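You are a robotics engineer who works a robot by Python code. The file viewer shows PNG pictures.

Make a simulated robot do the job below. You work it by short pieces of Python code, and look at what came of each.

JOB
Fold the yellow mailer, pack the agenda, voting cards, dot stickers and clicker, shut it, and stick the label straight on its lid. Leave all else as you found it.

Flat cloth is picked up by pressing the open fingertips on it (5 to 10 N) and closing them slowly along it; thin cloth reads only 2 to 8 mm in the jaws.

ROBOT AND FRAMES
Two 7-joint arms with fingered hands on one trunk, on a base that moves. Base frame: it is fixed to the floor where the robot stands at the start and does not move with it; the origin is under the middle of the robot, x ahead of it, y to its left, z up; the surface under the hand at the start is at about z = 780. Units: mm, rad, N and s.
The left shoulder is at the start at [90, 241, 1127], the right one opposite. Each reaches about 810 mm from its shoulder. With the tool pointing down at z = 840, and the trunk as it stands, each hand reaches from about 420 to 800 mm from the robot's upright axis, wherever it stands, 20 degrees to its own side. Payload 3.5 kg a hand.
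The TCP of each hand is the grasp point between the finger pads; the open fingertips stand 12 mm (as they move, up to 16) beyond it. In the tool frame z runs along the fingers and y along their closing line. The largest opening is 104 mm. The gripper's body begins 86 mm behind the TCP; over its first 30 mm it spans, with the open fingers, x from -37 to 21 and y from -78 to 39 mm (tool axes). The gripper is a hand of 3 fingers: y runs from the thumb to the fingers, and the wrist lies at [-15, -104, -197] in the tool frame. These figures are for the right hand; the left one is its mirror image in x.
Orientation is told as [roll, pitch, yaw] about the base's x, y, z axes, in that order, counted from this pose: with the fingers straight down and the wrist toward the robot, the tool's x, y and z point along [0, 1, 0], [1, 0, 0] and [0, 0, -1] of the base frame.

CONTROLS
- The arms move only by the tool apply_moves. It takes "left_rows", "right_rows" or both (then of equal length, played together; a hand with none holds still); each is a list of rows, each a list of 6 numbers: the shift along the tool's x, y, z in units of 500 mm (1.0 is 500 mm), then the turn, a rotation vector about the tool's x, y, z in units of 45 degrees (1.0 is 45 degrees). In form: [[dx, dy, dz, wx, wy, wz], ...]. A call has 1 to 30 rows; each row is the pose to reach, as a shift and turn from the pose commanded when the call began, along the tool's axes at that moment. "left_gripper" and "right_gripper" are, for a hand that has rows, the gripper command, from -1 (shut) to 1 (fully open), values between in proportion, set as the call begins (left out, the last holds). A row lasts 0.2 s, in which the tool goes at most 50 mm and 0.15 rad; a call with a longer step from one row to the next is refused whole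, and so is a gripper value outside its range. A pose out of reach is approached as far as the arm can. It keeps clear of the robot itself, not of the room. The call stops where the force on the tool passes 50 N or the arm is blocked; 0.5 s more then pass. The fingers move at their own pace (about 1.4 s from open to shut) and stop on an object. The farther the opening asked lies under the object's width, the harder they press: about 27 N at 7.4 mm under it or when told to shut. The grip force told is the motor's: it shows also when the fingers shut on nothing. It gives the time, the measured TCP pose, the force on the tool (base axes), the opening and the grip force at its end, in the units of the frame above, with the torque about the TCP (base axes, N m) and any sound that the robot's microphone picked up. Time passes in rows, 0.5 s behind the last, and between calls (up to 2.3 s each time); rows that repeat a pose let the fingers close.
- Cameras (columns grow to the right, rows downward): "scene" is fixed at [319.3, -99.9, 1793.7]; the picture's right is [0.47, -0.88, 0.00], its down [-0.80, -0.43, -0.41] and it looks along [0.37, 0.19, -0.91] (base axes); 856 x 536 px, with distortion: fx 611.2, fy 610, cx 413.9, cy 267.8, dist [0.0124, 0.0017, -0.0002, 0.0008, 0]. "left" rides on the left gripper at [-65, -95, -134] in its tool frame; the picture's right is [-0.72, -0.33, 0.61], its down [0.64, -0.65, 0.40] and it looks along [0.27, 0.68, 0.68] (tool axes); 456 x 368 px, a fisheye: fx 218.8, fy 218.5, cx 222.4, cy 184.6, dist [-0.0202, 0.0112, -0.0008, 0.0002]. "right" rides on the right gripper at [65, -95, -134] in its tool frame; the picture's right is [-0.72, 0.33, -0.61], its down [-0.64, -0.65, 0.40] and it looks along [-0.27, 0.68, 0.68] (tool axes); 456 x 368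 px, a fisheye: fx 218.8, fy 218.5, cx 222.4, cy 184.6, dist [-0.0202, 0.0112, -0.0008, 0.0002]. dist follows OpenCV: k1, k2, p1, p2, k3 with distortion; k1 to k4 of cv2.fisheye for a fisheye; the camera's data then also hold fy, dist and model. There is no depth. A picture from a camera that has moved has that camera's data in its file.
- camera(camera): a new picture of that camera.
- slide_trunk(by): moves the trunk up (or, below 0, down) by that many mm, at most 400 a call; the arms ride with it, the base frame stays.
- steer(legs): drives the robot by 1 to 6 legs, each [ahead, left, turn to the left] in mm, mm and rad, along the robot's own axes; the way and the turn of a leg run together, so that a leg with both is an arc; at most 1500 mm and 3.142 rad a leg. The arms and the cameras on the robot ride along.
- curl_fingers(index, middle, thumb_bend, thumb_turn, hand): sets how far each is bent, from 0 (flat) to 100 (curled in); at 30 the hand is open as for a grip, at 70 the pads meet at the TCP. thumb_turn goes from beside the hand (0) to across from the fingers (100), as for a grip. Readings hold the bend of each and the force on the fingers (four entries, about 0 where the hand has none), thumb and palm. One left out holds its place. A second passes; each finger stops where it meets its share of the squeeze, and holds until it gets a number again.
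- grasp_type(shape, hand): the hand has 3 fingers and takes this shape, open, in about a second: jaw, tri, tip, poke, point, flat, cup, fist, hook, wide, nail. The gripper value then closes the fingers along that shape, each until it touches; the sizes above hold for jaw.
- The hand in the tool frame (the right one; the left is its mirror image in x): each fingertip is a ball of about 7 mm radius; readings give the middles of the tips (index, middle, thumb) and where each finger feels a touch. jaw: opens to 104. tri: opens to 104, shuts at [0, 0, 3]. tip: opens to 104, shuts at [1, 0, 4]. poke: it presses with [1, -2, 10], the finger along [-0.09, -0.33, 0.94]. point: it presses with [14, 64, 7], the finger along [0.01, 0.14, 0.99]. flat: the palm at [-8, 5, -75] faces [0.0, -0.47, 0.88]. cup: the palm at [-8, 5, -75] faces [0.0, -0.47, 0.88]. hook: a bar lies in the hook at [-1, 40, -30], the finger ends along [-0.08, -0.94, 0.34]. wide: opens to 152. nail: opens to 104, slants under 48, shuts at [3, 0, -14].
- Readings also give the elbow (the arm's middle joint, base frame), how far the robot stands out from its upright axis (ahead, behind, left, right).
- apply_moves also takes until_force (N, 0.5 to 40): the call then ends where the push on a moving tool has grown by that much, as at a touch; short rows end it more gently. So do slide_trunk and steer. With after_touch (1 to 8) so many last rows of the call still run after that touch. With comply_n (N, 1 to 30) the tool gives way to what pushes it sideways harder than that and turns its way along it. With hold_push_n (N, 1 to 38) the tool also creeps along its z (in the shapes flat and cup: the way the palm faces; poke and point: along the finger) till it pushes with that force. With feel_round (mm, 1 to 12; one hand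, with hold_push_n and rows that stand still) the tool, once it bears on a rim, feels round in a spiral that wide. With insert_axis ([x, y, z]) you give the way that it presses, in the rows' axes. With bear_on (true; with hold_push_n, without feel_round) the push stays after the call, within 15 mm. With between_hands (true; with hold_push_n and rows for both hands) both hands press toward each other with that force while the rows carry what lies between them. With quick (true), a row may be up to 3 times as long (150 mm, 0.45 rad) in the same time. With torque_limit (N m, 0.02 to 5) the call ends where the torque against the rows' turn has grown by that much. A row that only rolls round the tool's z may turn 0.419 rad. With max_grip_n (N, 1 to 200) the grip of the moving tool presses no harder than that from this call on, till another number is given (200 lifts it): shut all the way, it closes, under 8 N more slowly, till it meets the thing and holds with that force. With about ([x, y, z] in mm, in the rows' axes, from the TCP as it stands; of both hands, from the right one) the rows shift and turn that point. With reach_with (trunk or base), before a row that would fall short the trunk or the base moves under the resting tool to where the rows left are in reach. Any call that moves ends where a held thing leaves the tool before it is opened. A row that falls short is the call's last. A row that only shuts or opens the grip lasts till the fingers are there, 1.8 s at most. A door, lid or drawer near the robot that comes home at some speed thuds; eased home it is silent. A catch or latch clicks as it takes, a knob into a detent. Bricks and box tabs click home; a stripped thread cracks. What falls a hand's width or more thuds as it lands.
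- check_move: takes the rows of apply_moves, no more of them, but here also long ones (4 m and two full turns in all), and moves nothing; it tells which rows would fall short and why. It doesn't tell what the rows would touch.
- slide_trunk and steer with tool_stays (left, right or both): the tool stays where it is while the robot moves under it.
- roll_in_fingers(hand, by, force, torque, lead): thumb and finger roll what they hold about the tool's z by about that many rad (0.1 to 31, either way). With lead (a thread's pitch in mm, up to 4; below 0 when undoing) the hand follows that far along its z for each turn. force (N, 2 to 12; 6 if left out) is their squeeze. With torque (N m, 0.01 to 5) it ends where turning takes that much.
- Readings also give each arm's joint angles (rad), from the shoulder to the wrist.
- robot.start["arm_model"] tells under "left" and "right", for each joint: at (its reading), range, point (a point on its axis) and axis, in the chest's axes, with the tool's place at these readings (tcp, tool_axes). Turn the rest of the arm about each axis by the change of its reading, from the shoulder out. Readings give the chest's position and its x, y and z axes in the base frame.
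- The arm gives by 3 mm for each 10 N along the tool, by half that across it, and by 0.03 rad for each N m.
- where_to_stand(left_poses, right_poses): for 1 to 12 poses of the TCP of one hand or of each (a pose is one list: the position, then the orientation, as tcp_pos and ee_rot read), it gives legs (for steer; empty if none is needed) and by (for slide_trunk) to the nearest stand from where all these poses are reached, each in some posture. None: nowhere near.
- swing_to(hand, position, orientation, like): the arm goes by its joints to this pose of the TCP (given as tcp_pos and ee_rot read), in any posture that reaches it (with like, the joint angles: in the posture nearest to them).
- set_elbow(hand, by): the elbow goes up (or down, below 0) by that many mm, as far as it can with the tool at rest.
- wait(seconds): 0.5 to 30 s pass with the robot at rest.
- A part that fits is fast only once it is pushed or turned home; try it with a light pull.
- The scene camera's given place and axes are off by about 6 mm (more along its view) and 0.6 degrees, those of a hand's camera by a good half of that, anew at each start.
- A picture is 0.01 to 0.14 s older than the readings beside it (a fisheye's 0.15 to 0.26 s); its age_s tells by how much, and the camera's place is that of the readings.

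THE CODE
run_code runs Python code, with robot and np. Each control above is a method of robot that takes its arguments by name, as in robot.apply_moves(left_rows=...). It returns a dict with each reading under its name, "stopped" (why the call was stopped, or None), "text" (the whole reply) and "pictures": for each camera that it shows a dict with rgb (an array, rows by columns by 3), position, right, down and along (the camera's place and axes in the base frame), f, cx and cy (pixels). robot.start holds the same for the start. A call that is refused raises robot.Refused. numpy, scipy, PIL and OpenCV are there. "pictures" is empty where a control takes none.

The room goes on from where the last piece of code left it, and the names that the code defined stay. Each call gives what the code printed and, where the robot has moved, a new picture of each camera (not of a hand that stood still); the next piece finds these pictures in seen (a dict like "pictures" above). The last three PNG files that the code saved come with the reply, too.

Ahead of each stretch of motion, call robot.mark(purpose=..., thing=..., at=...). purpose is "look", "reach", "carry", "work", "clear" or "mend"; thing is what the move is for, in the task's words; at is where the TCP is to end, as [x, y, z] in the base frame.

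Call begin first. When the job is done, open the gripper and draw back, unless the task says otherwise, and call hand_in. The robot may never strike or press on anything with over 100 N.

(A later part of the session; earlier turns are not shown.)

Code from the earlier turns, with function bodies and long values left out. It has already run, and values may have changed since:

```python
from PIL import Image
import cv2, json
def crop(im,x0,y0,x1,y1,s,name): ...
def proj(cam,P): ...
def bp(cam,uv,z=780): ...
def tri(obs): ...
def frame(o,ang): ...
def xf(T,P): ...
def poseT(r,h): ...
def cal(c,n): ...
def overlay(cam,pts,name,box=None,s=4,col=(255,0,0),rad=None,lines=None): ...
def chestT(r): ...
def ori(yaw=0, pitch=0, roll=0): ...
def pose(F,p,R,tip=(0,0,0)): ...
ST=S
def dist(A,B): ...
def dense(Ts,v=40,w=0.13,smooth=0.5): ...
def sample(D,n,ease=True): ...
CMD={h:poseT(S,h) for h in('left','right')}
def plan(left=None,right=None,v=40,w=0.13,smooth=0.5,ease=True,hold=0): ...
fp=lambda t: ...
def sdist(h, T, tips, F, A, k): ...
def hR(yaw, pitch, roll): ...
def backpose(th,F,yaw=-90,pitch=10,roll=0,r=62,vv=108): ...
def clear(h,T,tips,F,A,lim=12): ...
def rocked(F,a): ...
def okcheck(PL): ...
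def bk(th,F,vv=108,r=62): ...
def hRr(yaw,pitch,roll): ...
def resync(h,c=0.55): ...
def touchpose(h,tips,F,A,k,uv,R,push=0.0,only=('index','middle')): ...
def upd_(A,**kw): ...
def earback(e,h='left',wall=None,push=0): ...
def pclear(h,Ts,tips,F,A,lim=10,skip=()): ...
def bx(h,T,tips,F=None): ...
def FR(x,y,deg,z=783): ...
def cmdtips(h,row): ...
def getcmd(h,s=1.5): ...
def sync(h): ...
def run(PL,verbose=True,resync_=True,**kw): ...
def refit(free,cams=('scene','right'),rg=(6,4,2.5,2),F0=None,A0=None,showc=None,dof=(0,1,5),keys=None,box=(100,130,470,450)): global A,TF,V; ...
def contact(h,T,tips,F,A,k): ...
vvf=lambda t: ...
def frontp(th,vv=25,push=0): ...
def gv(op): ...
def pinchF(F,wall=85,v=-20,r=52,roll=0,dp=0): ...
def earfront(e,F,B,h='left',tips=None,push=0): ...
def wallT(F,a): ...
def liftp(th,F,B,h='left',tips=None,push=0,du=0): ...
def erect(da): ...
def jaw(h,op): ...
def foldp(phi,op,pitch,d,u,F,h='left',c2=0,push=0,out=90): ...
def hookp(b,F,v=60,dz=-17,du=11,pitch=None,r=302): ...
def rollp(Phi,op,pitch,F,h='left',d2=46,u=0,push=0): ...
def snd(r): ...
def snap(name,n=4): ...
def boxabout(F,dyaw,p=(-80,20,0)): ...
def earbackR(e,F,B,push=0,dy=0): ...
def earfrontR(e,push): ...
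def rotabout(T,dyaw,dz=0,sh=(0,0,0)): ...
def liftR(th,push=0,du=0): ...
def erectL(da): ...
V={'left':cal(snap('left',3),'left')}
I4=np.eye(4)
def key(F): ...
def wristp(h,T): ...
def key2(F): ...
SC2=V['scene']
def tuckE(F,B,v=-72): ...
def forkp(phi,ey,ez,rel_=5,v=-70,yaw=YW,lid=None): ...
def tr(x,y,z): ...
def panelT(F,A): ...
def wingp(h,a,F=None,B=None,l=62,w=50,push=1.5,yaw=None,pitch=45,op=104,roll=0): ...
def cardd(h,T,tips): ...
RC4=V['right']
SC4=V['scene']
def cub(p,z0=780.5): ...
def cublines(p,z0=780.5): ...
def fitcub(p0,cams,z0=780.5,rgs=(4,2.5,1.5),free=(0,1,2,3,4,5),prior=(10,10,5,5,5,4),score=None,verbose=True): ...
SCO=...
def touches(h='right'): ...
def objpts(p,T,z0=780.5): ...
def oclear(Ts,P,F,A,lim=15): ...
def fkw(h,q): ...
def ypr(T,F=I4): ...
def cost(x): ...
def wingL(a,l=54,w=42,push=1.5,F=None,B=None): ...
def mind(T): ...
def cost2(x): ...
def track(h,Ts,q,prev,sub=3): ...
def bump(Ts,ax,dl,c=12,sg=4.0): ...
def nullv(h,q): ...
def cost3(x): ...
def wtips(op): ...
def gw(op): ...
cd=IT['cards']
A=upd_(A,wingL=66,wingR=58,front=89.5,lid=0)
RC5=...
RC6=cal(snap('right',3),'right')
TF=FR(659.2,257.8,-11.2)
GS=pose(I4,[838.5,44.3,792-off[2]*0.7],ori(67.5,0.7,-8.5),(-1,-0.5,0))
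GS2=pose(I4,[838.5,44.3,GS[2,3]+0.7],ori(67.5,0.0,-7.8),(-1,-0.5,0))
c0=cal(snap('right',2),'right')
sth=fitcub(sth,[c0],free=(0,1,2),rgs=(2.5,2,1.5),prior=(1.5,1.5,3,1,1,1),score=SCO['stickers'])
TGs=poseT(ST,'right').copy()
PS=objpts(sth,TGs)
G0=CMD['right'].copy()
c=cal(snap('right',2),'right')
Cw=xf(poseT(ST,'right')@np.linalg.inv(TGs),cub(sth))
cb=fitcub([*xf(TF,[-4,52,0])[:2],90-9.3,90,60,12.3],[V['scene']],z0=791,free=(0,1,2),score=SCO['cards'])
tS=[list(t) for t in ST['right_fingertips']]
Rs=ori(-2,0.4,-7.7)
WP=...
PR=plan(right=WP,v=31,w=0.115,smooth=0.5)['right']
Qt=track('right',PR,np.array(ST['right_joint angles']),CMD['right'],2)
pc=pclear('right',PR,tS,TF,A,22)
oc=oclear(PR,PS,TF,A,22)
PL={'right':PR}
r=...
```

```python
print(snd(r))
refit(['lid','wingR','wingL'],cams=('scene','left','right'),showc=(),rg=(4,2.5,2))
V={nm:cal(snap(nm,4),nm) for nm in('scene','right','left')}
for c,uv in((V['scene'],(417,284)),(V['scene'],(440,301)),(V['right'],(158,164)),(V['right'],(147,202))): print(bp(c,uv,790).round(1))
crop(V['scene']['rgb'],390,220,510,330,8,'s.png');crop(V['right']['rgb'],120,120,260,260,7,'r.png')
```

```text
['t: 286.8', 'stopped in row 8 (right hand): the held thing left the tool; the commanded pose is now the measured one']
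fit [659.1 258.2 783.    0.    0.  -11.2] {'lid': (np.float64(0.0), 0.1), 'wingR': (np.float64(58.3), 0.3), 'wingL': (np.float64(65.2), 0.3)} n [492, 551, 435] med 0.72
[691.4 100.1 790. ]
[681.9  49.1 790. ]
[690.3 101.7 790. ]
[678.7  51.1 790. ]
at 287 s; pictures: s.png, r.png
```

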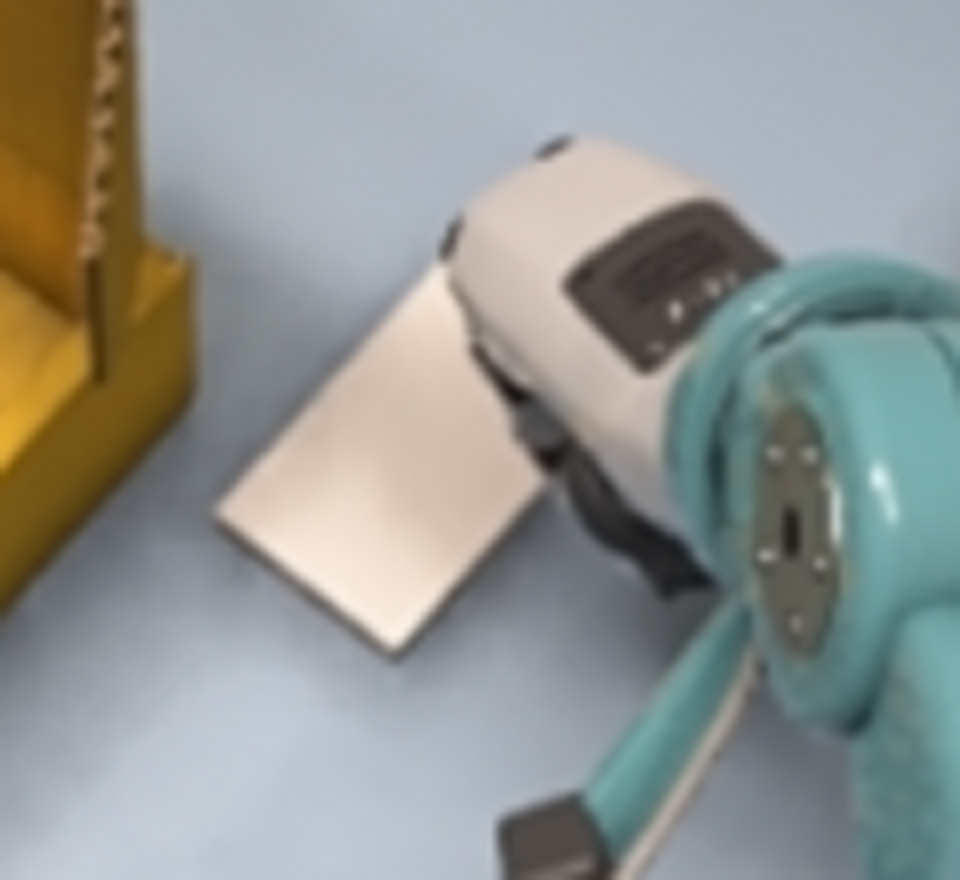

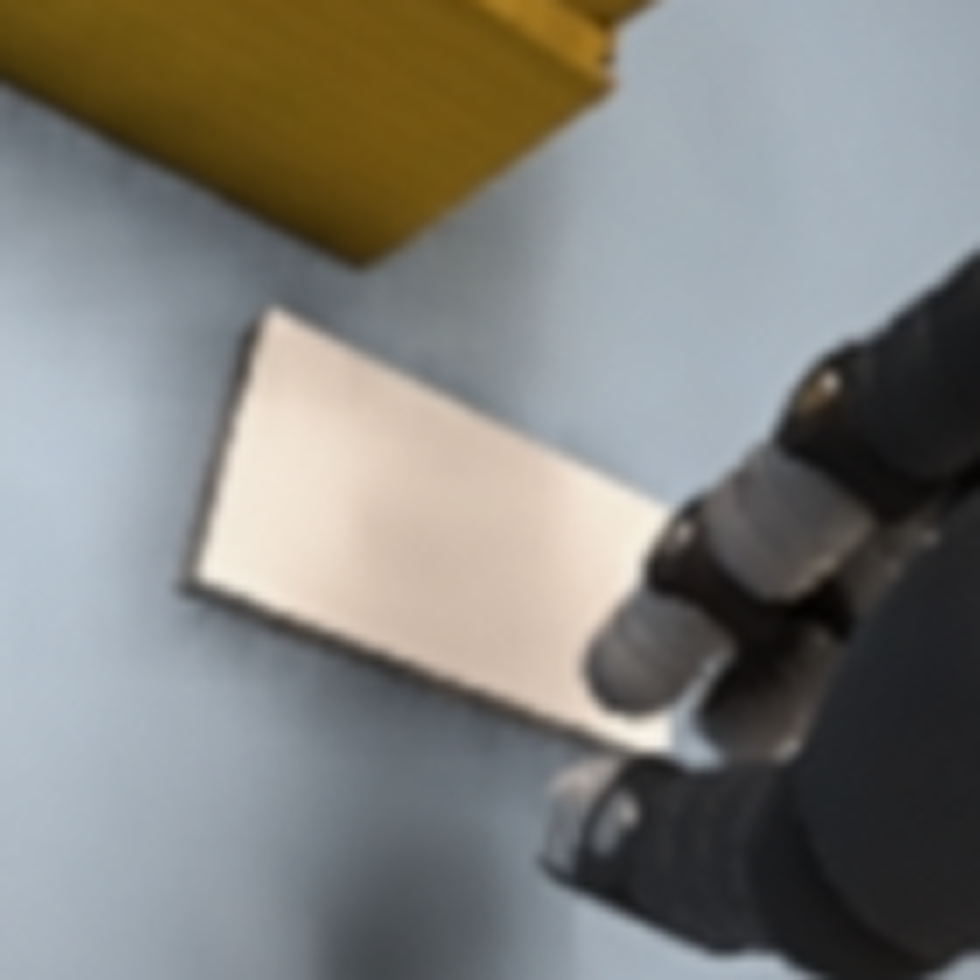

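```python
TF=FR(659.2,258.0,-11.2);A=upd_(A,lid=0,wingR=58,wingL=65)
s2=fitcub([734.5,65,-12,101,51,8.5],[V['scene'],V['right']],free=(0,1,2,5),score=SCO['stickers']);print(xf(np.linalg.inv(TF),cub(s2)[:4]).round())
t20=[list(t) for t in ST['right_fingertips']];ftm=np.array([0,-1,3.5])
P0=pose(I4,[s2[0],s2[1],789+9+3],ori(58,0,0),ftm)
dest=np.array([695,-12,0]);P1=P0.copy();P1[:2,3]+=dest[:2]-s2[:2]
PRa=plan(right=[tr(0,0,22)@P0,P0],v=20,w=0.1)['right']
print(len(PRa),pclear('right',PRa+[P1],t20,TF,A,30))
GL=pose(I4,[dest[0],dest[1],789],ori(s2[2],0.7,0));print(clear('right',GL,wtips(118),TF,A,30),cardd('right',GL,wtips(118)))
okcheck({'right':PRa+[P1,tr(0,0,25)@GL,GL]})
```

```text
[733.5  65.9 -11.5 101.   51.   11.4] 81 0.47
[[ 161. -149.    9.]
 [ 161. -200.    9.]
 [  60. -199.    9.]
 [  60. -148.    9.]]
7 {'outR-index1': (27.0, 0.45), 'back-index1': (29.0, 0.45), 'lid-palm': (30.0, 0.45), 'bearR-index1': (30.0, 0.45), 'wingR-palm': (30.0, 0.45), 'table-middle': (12.0, 1.0)}
['table-thumb 1'] ('index', 42)
right 10 every row is in reach
at 287 s; pictures: scene
```

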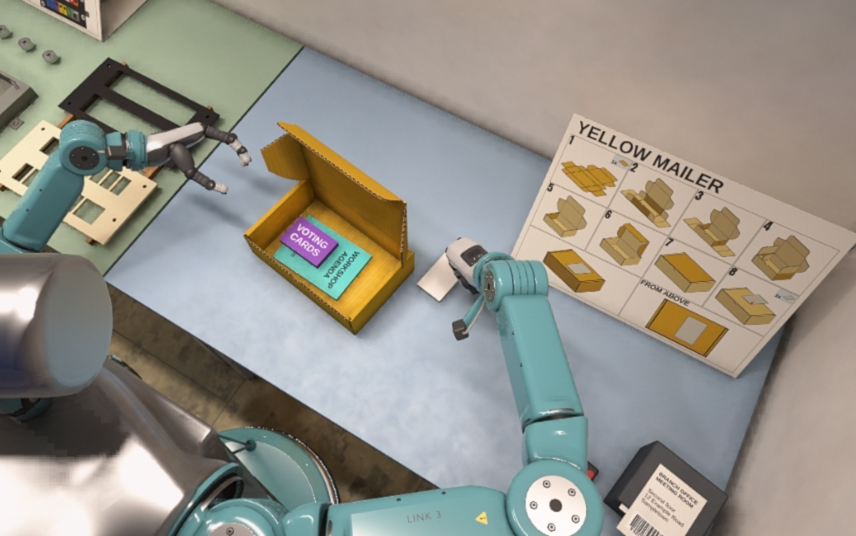

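```python
P0=tr(0,0,2)@P0;P1=tr(0,0,2)@P1
robot.mark(purpose='mend',thing='dot stickers',at=[float(v) for v in P1[:3,3]])
r=run(plan(right=[tr(0,0,22)@P0,P0],v=20,w=0.1),right_gripper=gw(25));touches()
rows=[CMD['right']]*3+sample(dense([P0,P1],14,0.1,0),8,True)
r=run({'right':rows},hold_push_n=4);touches()
V={nm:cal(snap(nm,3),nm) for nm in('scene','right')}
s3=fitcub([dest[0],dest[1],-11.5,101,51,10],[V['right'],V['scene']],free=(0,1,2),rgs=(8,5,3,1.5),score=SCO['stickers'])
overlay(V['right'],[],'r.png',(100,110,330,340),4.5,lines=cublines(s3))
```

```text
t 289.1 stopped: None sound: []
  right [734.4  68.4 805.6] [-0.11  0.11 57.75] F [0.3, -0.5, -0.2] open 24.0 g 0.1 ff [0.1, 0.0, 0.0, 0.0, 0.0, 0.1] q [ 1.67  0.78 -1.8   1.41  1.92 -0.69 -0.63]
tips [[6.2, 18.9, 4.1], [-10.7, 18.4, 4.4], [-0.1, -19.6, 3.5]] z [801.4 801.2 802.1] touch [None, None, None] [None, None, None] [61.0, 61.0, 62.0, 100.0]
t 291.7 stopped: None sound: []
  right [693.9 -10.8 798.9] [-0.11  0.   57.75] F [0.2, 0.2, 0.0] open 25.9 g 0.1 ff [0.1, 0.0, 0.1, 0.0, 0.0, 0.1] q [ 1.59  1.01 -1.73  1.5   1.97 -0.74 -0.81]
tips [[6.2, 18.9, 4.1], [-10.7, 18.4, 4.4], [0.3, -20.8, 2.8]] z [794.8 794.5 796.1] touch [None, None, None] [None, None, None] [61.0, 61.0, 60.0, 100.0]
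[686.6   0.5 -13.4 101.   51.   10. ] 21 0.54
at 292 s; pictures: scene, right, r.png
```

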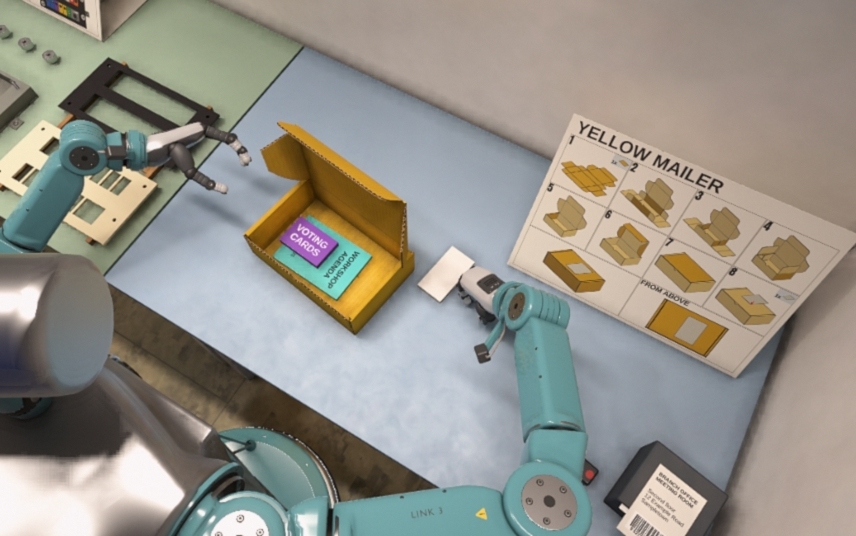

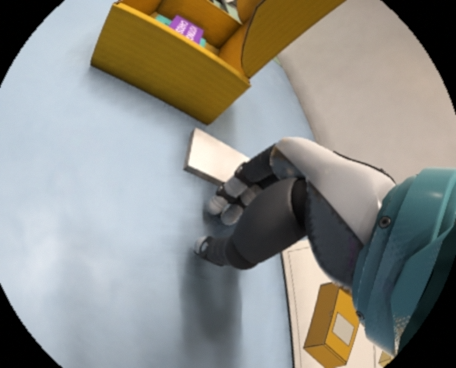

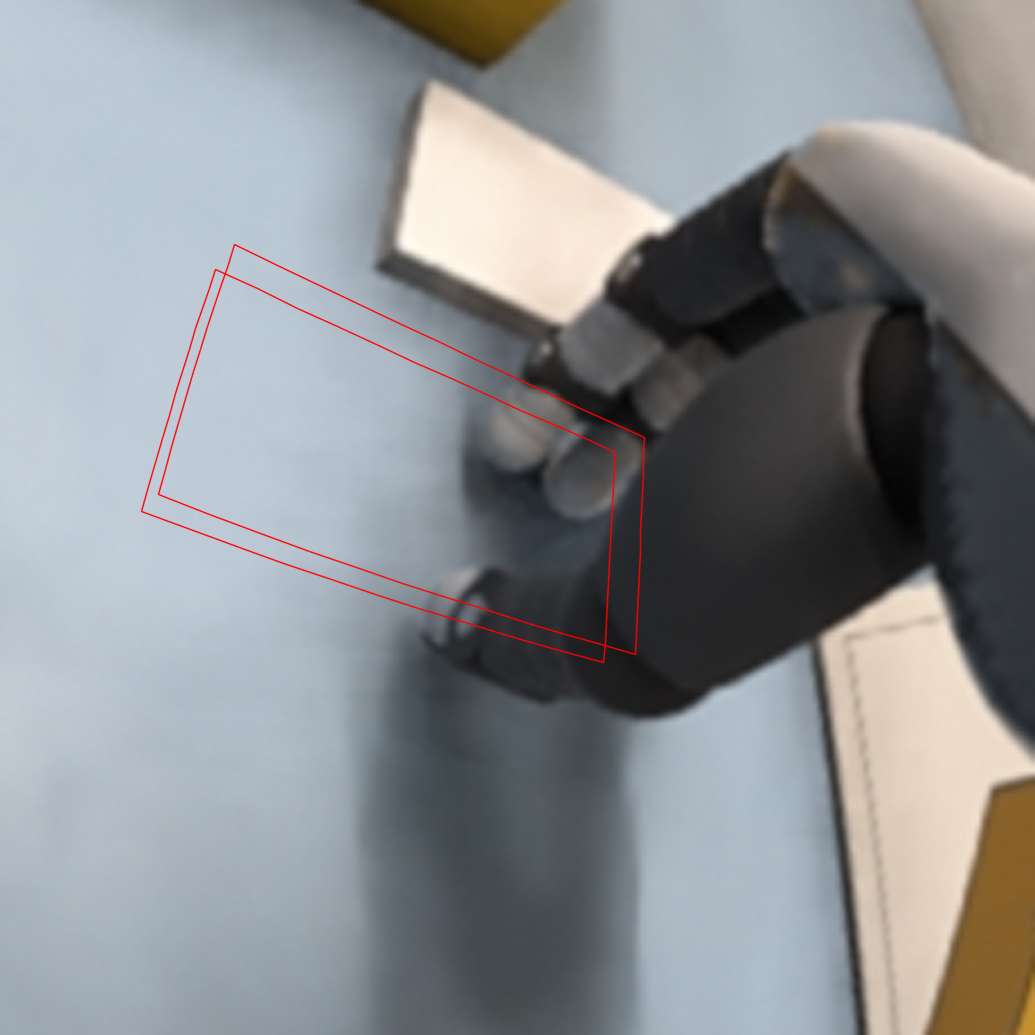

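```python
s2=fitcub([733.5,65.9,-11.5,101,51,9],[V['scene'],V['right']],free=(0,1,2),score=SCO['stickers'])
t118=[[6.4,65.2,-0.8],[-10.7,67.5,-0.5],[0.4,-66.2,-2.1]];fm=np.mean(t118[:2],0)
Fs=frame([s2[0],s2[1],0],np.radians(s2[2]));Rh_=ori(84,-2,0)
H0=pose(Fs,[1,25.5+12,789.2],Rh_,fm)
H1=H0.copy();H1[:3,3]+=Fs[:3,:3]@[-14,-92,0]
PRa=plan(right=[tr(0,0,10)@sample(dense([CMD['right'],tr(0,0,14)@H0],5,0.1,0),3,False)[0],tr(0,0,20)@H0,H0],v=12,w=0.08,smooth=0.4)['right']
print(len(PRa),pclear('right',PRa+[H1],t118,TF,A,30),min(cardd('right',T,t118)[1] for T in PRa+[H1]),[round(xf(T,fm)[2]) for T in PRa])
if okcheck({'right':PRa+[H1]}):
    robot.mark(purpose='mend',thing='dot stickers',at=[float(v) for v in H1[:3,3]])
    r=run({'right':PRa},right_gripper=0.58);touches()
    c=cal(snap('right',2),'right');overlay(c,xf(poseT(ST,'right'),np.array(r['right_fingertips'])),'r.png',(100,90,330,340),4.5,lines=cublines(s2),rad=7)
```

```text
[734.9  64.7 -10.9 101.   51.    9. ] 81 0.74
8 {'table-middle': (1.0, 0.45), 'back-index': (21.0, 0.36), 'bearR-index': (21.0, 0.36), 'outR-index': (18.0, 0.45), 'base-index': (21.0, 0.45), 'topR-index1': (28.0, 0.36)} 89 [802, 808, 810, 810, 809, 806, 795, 789]
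right 9 every row is in reach
t 293.7 stopped: None sound: []
  right [722.4  38.8 789.3] [-0.06  1.83 72.94] F [0.5, 0.1, -0.7] open 117.4 g 0.0 ff [0.0, 0.0, 0.1, 0.1, 0.1, 0.0] q [ 1.57  0.77 -1.69  1.26  2.06 -0.91 -1.08]
tips [[5.6, 65.2, -0.7], [-10.6, 66.3, -1.5], [-0.9, -66.4, -3.0]] z [787.9 788.7 794.4] touch [None, None, None] [None, None, None] [25.0, 26.0, 1.0, 98.0]
at 294 s; pictures: scene, right, r.png
```

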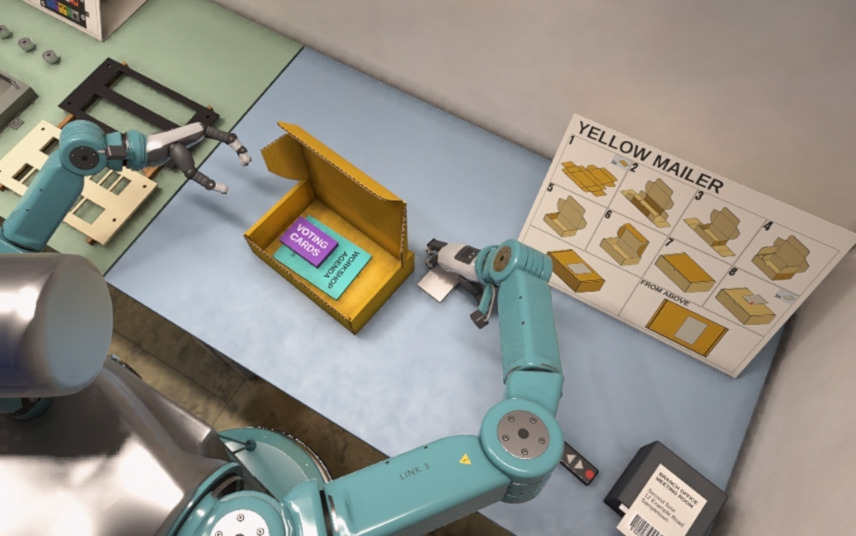

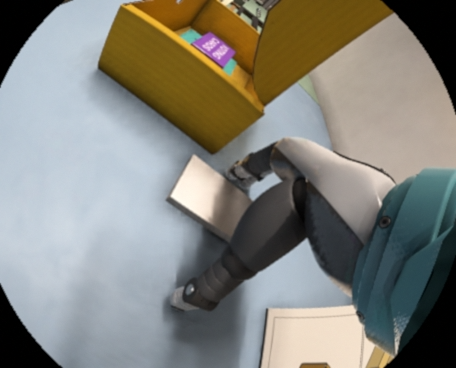

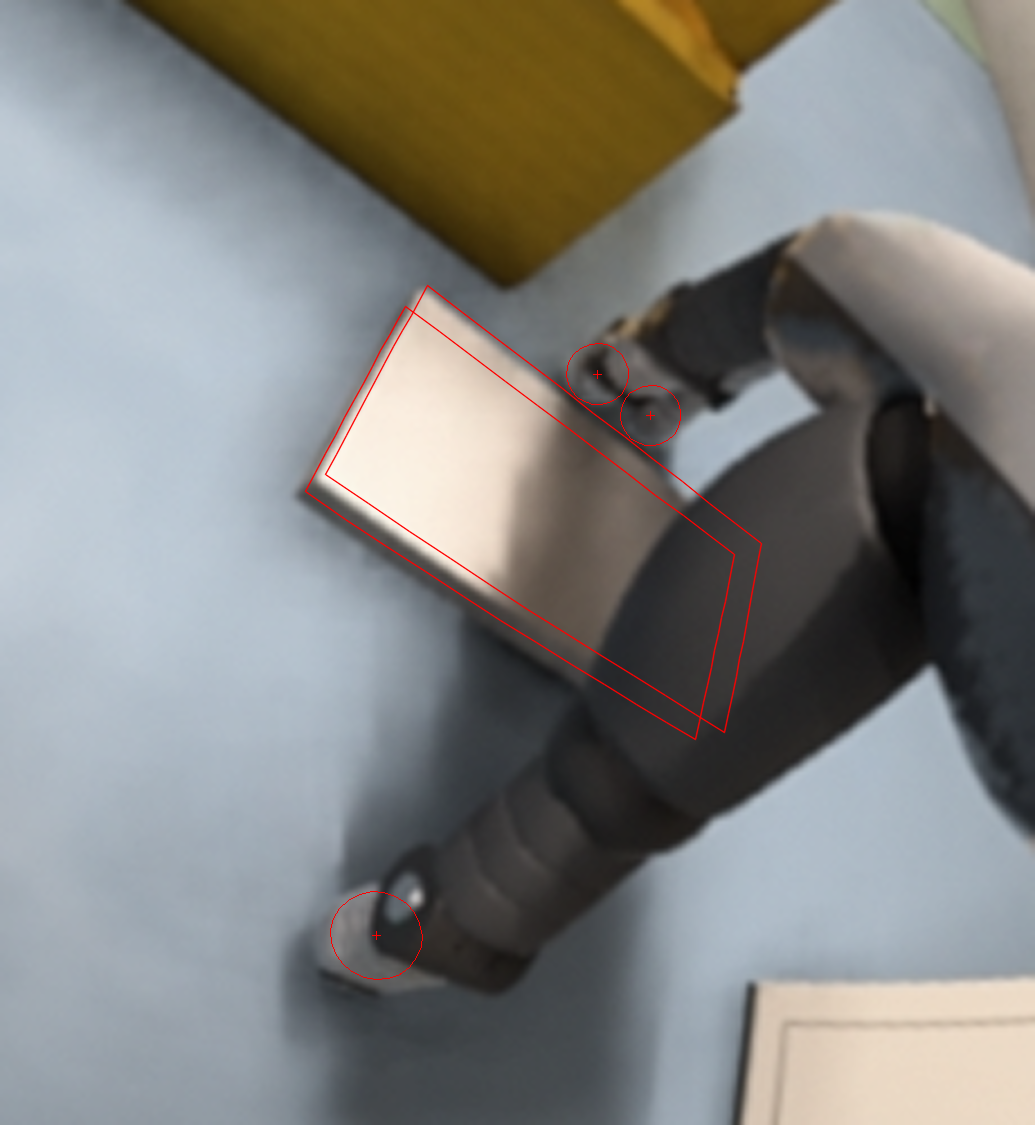

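```python
H1=tr(0,0,0.5)@H1
ce=xf(H1,fm)-H1[:3,1]*30.5;print(ce)
GLa=pose(I4,[ce[0],ce[1],812],ori(-17,0.7,0))
Hb=H1.copy();Hb[:3,3]+=H1[:3,1]*5;Hb[2,3]+=16
CM0=CMD['right'].copy();PRa=sample(dense([CM0,H1],13,0.1,0),8,True);CMD['right']=H1;PRb=plan(right=[Hb,GLa],v=16,w=0.14,smooth=0.4)['right'];CMD['right']=CM0
PR=PRa+PRb;print(len(PR),pclear('right',PR,t118,TF,A,30),min(cardd('right',T,t118)[1] for T in PR),max(dist(a,b)[1] for a,b in zip(PR[:-1],PR[1:])))
if okcheck({'right':PR}):
    r=run({'right':PR});touches()
    V={nm:cal(snap(nm,3),nm) for nm in('scene','right')}
    s3=fitcub([ce[0],ce[1],-17,101,51,9],[V['right']],free=(0,1,2),rgs=(8,5,3,1.5),score=SCO['stickers'])
    overlay(V['right'],xf(poseT(ST,'right'),np.array(r['right_fingertips'])),'r.png',(100,110,330,340),4.5,lines=cublines(s3),rad=7)
```

```text
[702.99 -15.53 790.76]
22 {'table-middle': (1.0, 0.03), 'table-thumb': (24.0, 0.84), 'wingR-cam': (19.0, 1.0)} 41 0.1322080946330884
right 22 every row is in reach
t 298.5 stopped: None sound: []
  right [702.4 -15.4 813. ] [  0.    -0.74 -17.19] F [-0.8, 0.2, -0.2] open 117.4 g 0.1 ff [0.0, 0.0, 0.1, 0.0, 0.0, 0.0] q [ 1.62  0.97 -1.76  1.9   0.69 -1.15  1.47]
tips [[5.2, 66.1, -0.6], [-10.6, 66.3, -1.5], [-0.9, -66.4, -3.0]] z [814.5 815.4 815.1] touch [None, None, None] [None, None, None] [24.0, 26.0, 2.0, 98.0]
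[707.8 -20.8  -8.  101.   51.    9. ] 44 0.35
at 298 s; pictures: scene, right, r.png
```

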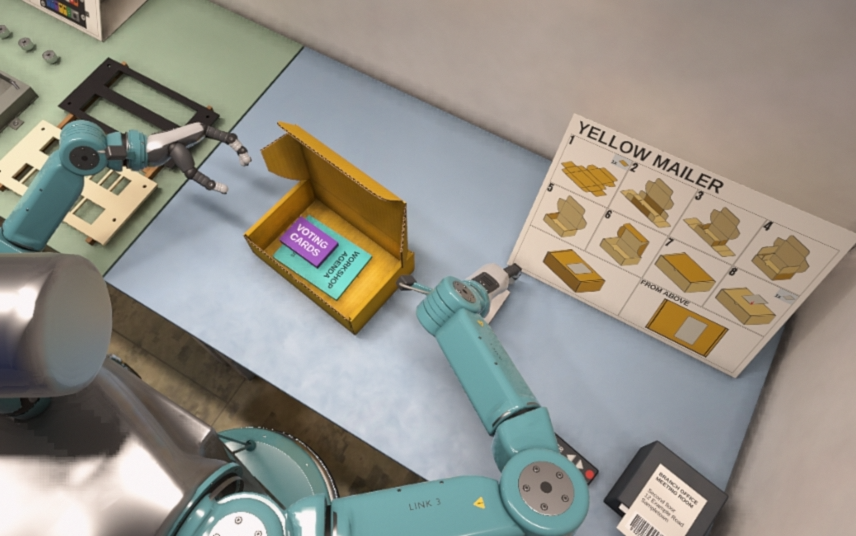

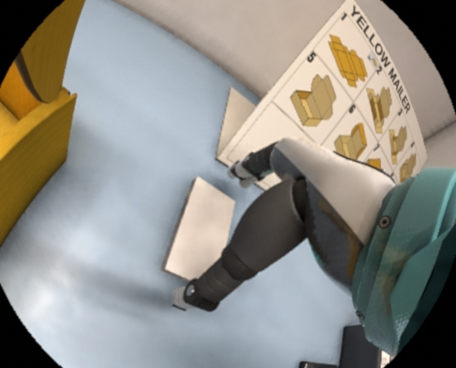

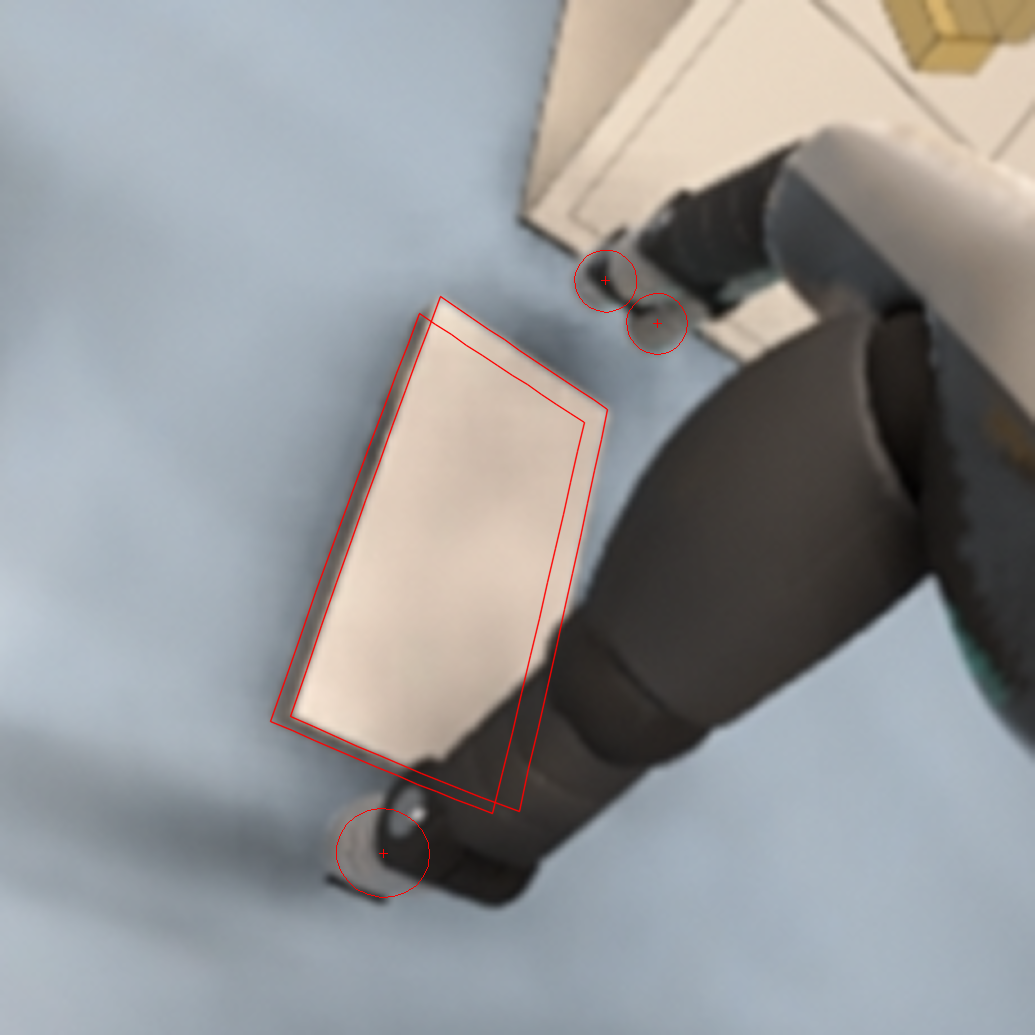

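```python
robot.mark(purpose='mend',thing='dot stickers',at=[float(s3[0]),float(s3[1]),788.])
Tm=pose(I4,[s3[0],s3[1],789],ori(s3[2],1.2),(-1.5,0,0));T1=tr(0,0,-7)@Tm
print(clear('right',Tm,t118,TF,A,25),cardd('right',Tm,t118))
r=run(plan(right=[Tm],v=9,w=0.06),right_gripper=gw(114));touches()
if abs(r['right_contact_force'][2])<2: r=run({'right':sample(dense([Tm,T1],2,0.1,0),3,False)},until_force=2.5);touches()
r=run({'right':[CMD['right']]*9},right_gripper=-1.0,max_grip_n=12,hold_push_n=3);touches()
c=cal(snap('right',2),'right');overlay(c,xf(poseT(ST,'right'),np.array(r['right_fingertips'])),'r.png',(100,110,330,340),4.5,lines=cublines(s3),rad=7)
```

```text
['table-thumb 1'] ('middle', 29)
t 299.6 stopped: None sound: []
  right [708.  -19.7 789.7] [-0.23 -1.32 -8.02] F [-1.8, -0.1, 0.3] open 110.7 g 0.0 ff [0.0, 0.0, 0.0, 0.1, 0.1, 0.1] q [ 1.58  0.99 -1.79  1.85  0.67 -0.96  1.32]
tips [[6.6, 62.8, 1.5], [-11.2, 63.7, 1.3], [-0.1, -64.9, -2.0]] z [789.6 789.9 790.2] touch [None, None, None] [None, None, None] [26.0, 27.0, 38.0, 97.0]
t 300.8 stopped: stopped in row 3 (right hand): the force on the tool changed by as much as was asked; the commanded pose now lies on the row's line, as far along as the tool got sound: []
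  right [706.5 -19.4 787.5] [-0.23 -1.2  -8.14] F [-0.5, 0.1, 1.6] open 111.8 g 0.0 ff [0.1, 0.7, 0.1, 0.0, 0.7, 0.0] q [ 1.57  0.99 -1.78  1.84  0.66 -0.96  1.33]
tips [[6.4, 64.3, 0.4], [-11.2, 63.7, 1.3], [-0.2, -64.6, -1.2]] z [788.4 787.6 787.3] touch [None, [-7.5, 67.5, 8.4], [-0.5, -64.2, 6.3]] [None, 780.5, 779.9] [26.0, 27.0, 38.0, 97.0]
t 303.1 stopped: None sound: []
  right [708.7 -19.7 790.6] [-0.23 -1.72 -8.14] F [0.9, 0.2, 3.1] open 94.4 g 12.0 ff [9.8, 4.2, 0.0, 0.0, 12.2, 0.1] q [ 1.57  0.99 -1.78  1.85  0.65 -0.97  1.33]
tips [[5.7, 53.4, 4.9], [-11.6, 52.7, 2.7], [0.4, -59.1, 1.1]] z [787.3 789.5 787.7] touch [[6.2, 46.4, 0.8], [-11.2, 47.7, 5.0], [0.3, -53.0, -2.1]] [791.2, 787.1, 791.1] [33.0, 35.0, 34.0, 97.0]
at 303 s; pictures: scene, right, r.png
```

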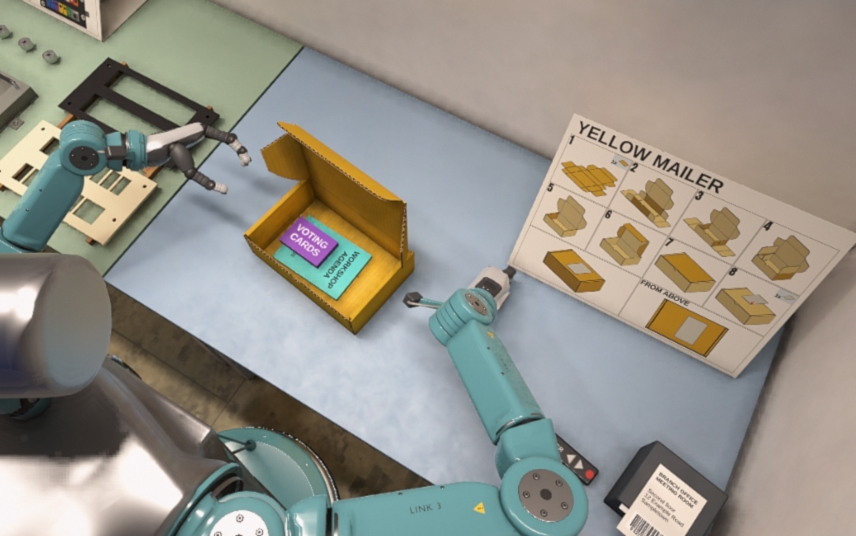

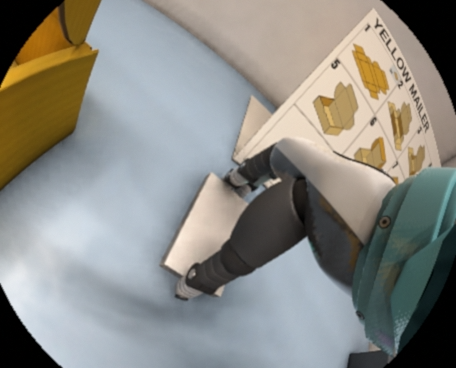

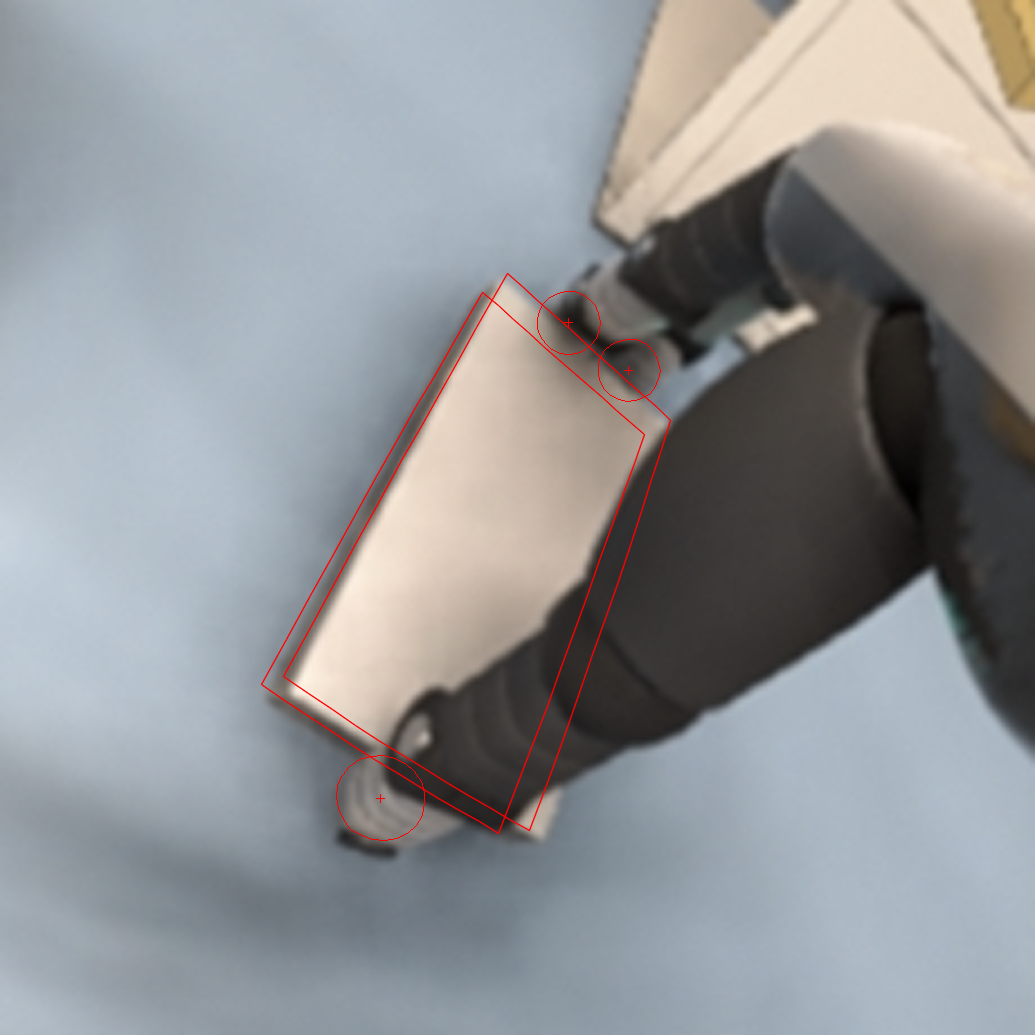

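```python
tS=[list(t) for t in ST['right_fingertips']];CH_=chestT(ST);s3h=np.array(s3);s3h[:2]+=(-3,0);s3h[5]=10.5;PS=objpts(s3h,poseT(ST,'right'))
G0=CMD['right'].copy();Rs=ori(1,1.7,0)
WP=[tr(-2,-1,30)@G0,pose(TF,[0,-268,92],ori(6,-5)),pose(TF,[-78,-205,122],ori(10,-15)),pose(TF,[-76,-85,126],ori(8,-10)),pose(TF,[-6,-26,110],Rs),pose(TF,[-1,-26,60],Rs),pose(TF,[-1,-26,25],Rs)]
PR=[tr(0,0,4)@G0];CMD['right']=PR[0];PR+=plan(right=WP,v=30,w=0.115,smooth=0.5)['right'];CMD['right']=G0
Qt=track('right',PR,np.array(ST['right_joint angles']),CMD['right'],2);print(len(PR),Qt.max(0).round(2),Qt.min(0).round(2))
pc=pclear('right',PR[2:],tS,TF,A,22);oc=oclear(PR,PS,TF,A,22);print(pc,oc)
PL={'right':PR}
if okcheck(PL) and min(v[0] for v in list(pc.values())+list(oc.values()))>=8:
    robot.mark(purpose='carry',thing='dot stickers',at=[float(v) for v in xf(TF,[-1,-26,19])])
    r=run(PL);touches()
    if not r['stopped'] and abs(r['right_contact_force'][2])<3:
        r=run({'right':sample(dense([CMD['right'],pose(TF,[-1,-26,13],Rs)],3,0.1,0),4,False)},until_force=2.5);touches()
```

```text
21 [ 1.85  1.2  -1.65  2.41  1.18 -0.97  1.9   0.09] [ 1.58  0.31 -1.86  1.85  0.67 -1.6   1.24  0.  ]
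{'front-thumb': (10.0, 0.88), 'lid-middle1': (13.0, 0.97), 'back-middle': (18.0, 0.94), 'back-middle1': (13.0, 1.0), 'base-thumb': (14.0, 1.0), 'table-thumb': (16.0, 1.0)} {'base': (15, 20)}
right 21 every row is in reach
t 307.8 stopped: None sound: []
  right [654.7 230.9 807.9] [ 0.17 -1.83 -9.97] F [-0.2, 0.1, 0.1] open 100.4 g 12.1 ff [7.9, 3.9, 0.1, 0.0, 11.9, 0.1] q [ 1.65  0.32 -1.85  1.92  0.69 -1.49  1.89]
tips [[5.7, 53.4, 4.9], [-11.6, 52.7, 2.7], [0.4, -59.1, 1.1]] z [804.7 806.9 804.9] touch [[6.3, 46.8, 3.0], [-10.8, 47.7, 3.4], [0.9, -51.9, -0.8]] [806.4, 806.0, 807.0] [34.0, 35.0, 33.0, 97.0]
t 309.1 stopped: stopped in row 4 (right hand): the force on the tool changed by as much as was asked; the commanded pose now lies on the row's line, as far along as the tool got sound: []
  right [654.6 233.4 803. ] [ 0.17 -1.83 -9.97] F [-0.2, 1.4, 0.9] open 100.3 g 12.5 ff [7.8, 4.1, 0.0, 0.0, 11.7, 0.0] q [ 1.64  0.31 -1.85  1.9   0.67 -1.49  1.89]
tips [[5.7, 53.4, 4.9], [-11.6, 52.7, 2.7], [0.2, -58.1, 2.4]] z [799.8 802.  798.7] touch [[6.0, 47.0, 1.3], [-10.5, 46.7, 4.4], [0.8, -51.6, -2.2]] [803.2, 800.1, 803.6] [34.0, 35.0, 33.0, 97.0]
at 309 s; pictures: scene, right
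```

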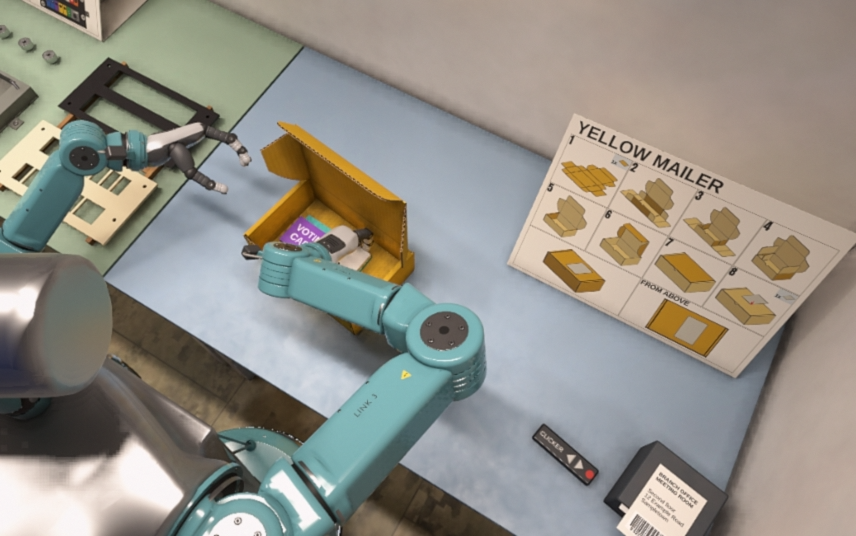

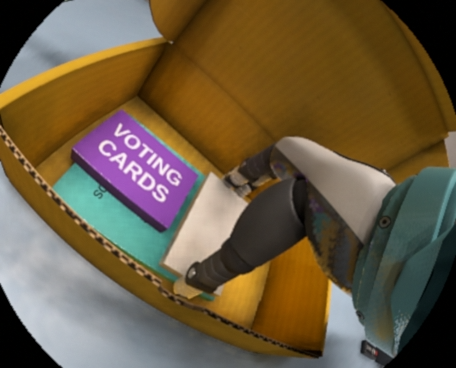

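```python
robot.mark(purpose='clear',thing='dot stickers',at=[float(v) for v in xf(TF,[-1,-26,110])])
r=run({'right':[CMD['right']]},right_gripper=gw(110));touches()
ck=np.array([545.1,-243.1,75.7,110,32,13.])
ims=[]
for c in (RC4,RC5,RC6,SC4,V['scene']):
    uv=proj(c,cub(ck));x0,y0=np.maximum(uv.min(0)-12,0).astype(int);x1,y1=np.minimum(uv.max(0)+12,c['rgb'].shape[1::-1]).astype(int)
    cc=dict(c);cc['rgb']=(255*(c['rgb']/255.)**0.55).astype(np.uint8)
    o=overlay(cc,cub(ck),None,(x0,y0,x1,y1),max(3,int(600/max(x1-x0,y1-y0))));P=np.zeros((620,620,3),np.uint8);P[:min(620,o.shape[0]),:min(620,o.shape[1])]=o[:620,:620];ims.append(P)
Image.fromarray(np.concatenate([np.concatenate(ims[:2],1),np.concatenate([ims[2],ims[4]],1)],0)).save('c.png')
```

```text
t 310.6 stopped: None sound: []
  right [654.6 233.4 802.6] [ 0.17 -1.83 -9.97] F [0.1, 0.0, 0.6] open 108.4 g 0.1 ff [0.1, 0.0, 0.0, 0.1, 0.0, 0.0] q [ 1.63  0.31 -1.85  1.9   0.67 -1.49  1.89]
tips [[6.0, 60.5, 1.6], [-10.4, 62.0, 2.2], [1.6, -61.7, 0.9]] z [803.  802.4 799.7] touch [None, None, None] [None, None, None] [30.0, 28.0, 35.0, 98.0]
at 311 s; pictures: scene, right, c.png
```

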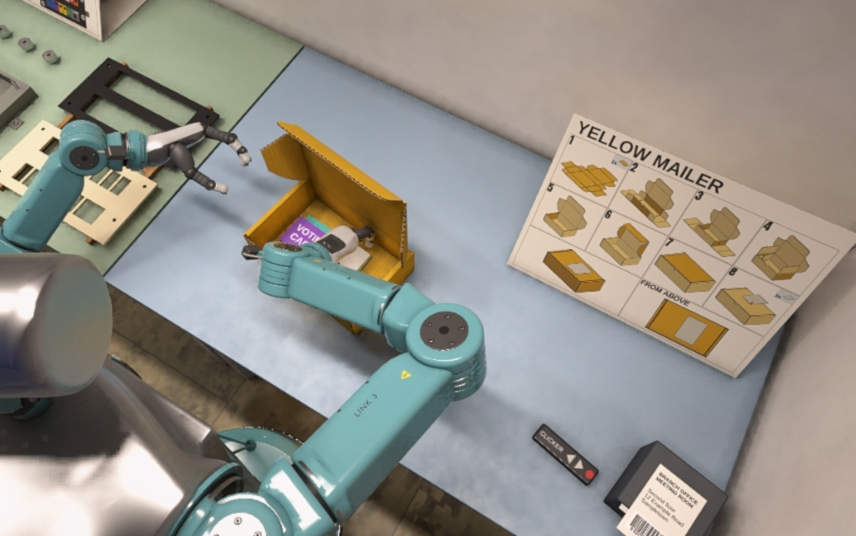

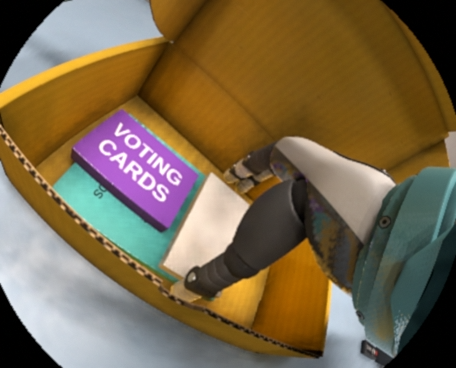

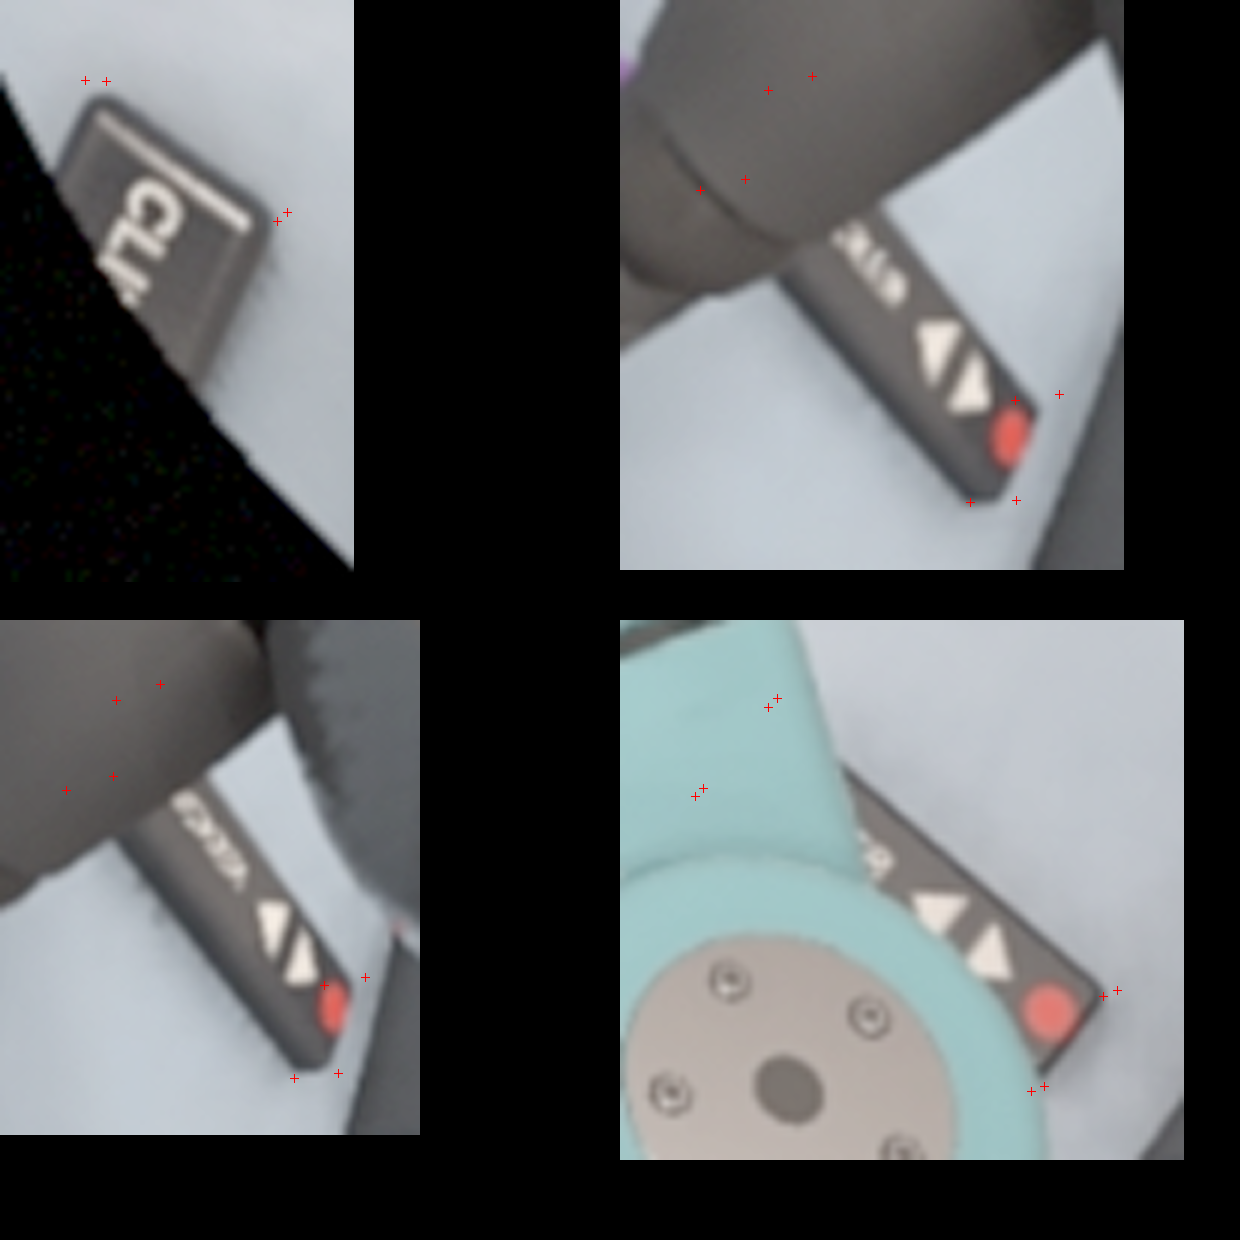

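```python
def cent(c,P,r=9,f=lambda I:I[...,0]-I[...,1]-40):
    u,v=np.round(proj(c,P)).astype(int);I=c['rgb'][v-r:v+r+1,u-r:u+r+1].astype(float);w=np.maximum(f(I),0);yy,xx=np.mgrid[-r:r+1,-r:r+1];return np.array([u+(w*xx).sum()/w.sum(),v+(w*yy).sum()/w.sum()])
Pd=bp(SC2,(591.5,473.5),793);obs=[(c,cent(c,Pd)) for c in (SC2,RC5,RC6)];print([o[1].round(1) for o in obs])
print(tri(obs),tri(obs[:2]),tri([obs[0],obs[2]]))
# the same check on the cards, whose height is known from the grip
for c in (RC5,RC6): print(fitcub(cd,[c,SC4],free=(0,1,2,5),score=SCO['cards'],verbose=False).round(1))
cc=dict(SC2);cc['rgb']=(255*(SC2['rgb']/255.)**0.6).astype(np.uint8);crop(cc['rgb'],520,410,740,536,6,'s.png')
a=(255*(RC5['rgb']/255.)**0.6).astype(np.uint8);b=(255*(RC6['rgb']/255.)**0.6).astype(np.uint8)
Image.fromarray(cv2.resize(np.concatenate([a[258:368,270:390],b[258:368,290:410]],1),None,fx=7,fy=7,interpolation=cv2.INTER_CUBIC)).save('r.png')
```

```text
[array([589.2, 473.9]), array([291.7, 302.3]), array([317.3, 295. ])]
(array([ 532.83, -287.79,  791.57]), [1.3620009531083919, 1.9166993820548763, 0.6345012734096223]) (array([ 532.8 , -288.12,  790.77]), [1.6093491118749799, 1.6093491118748424]) (array([ 533.66, -287.54,  792.1 ]), [0.4311212623464402, 0.4311212623464957])
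[ 521.4 -111.5   91.9   89.8   59.6    6. ]
[ 520.2 -111.7   92.3   89.8   59.6   11.3]
at 311 s; pictures: s.png, r.png
```

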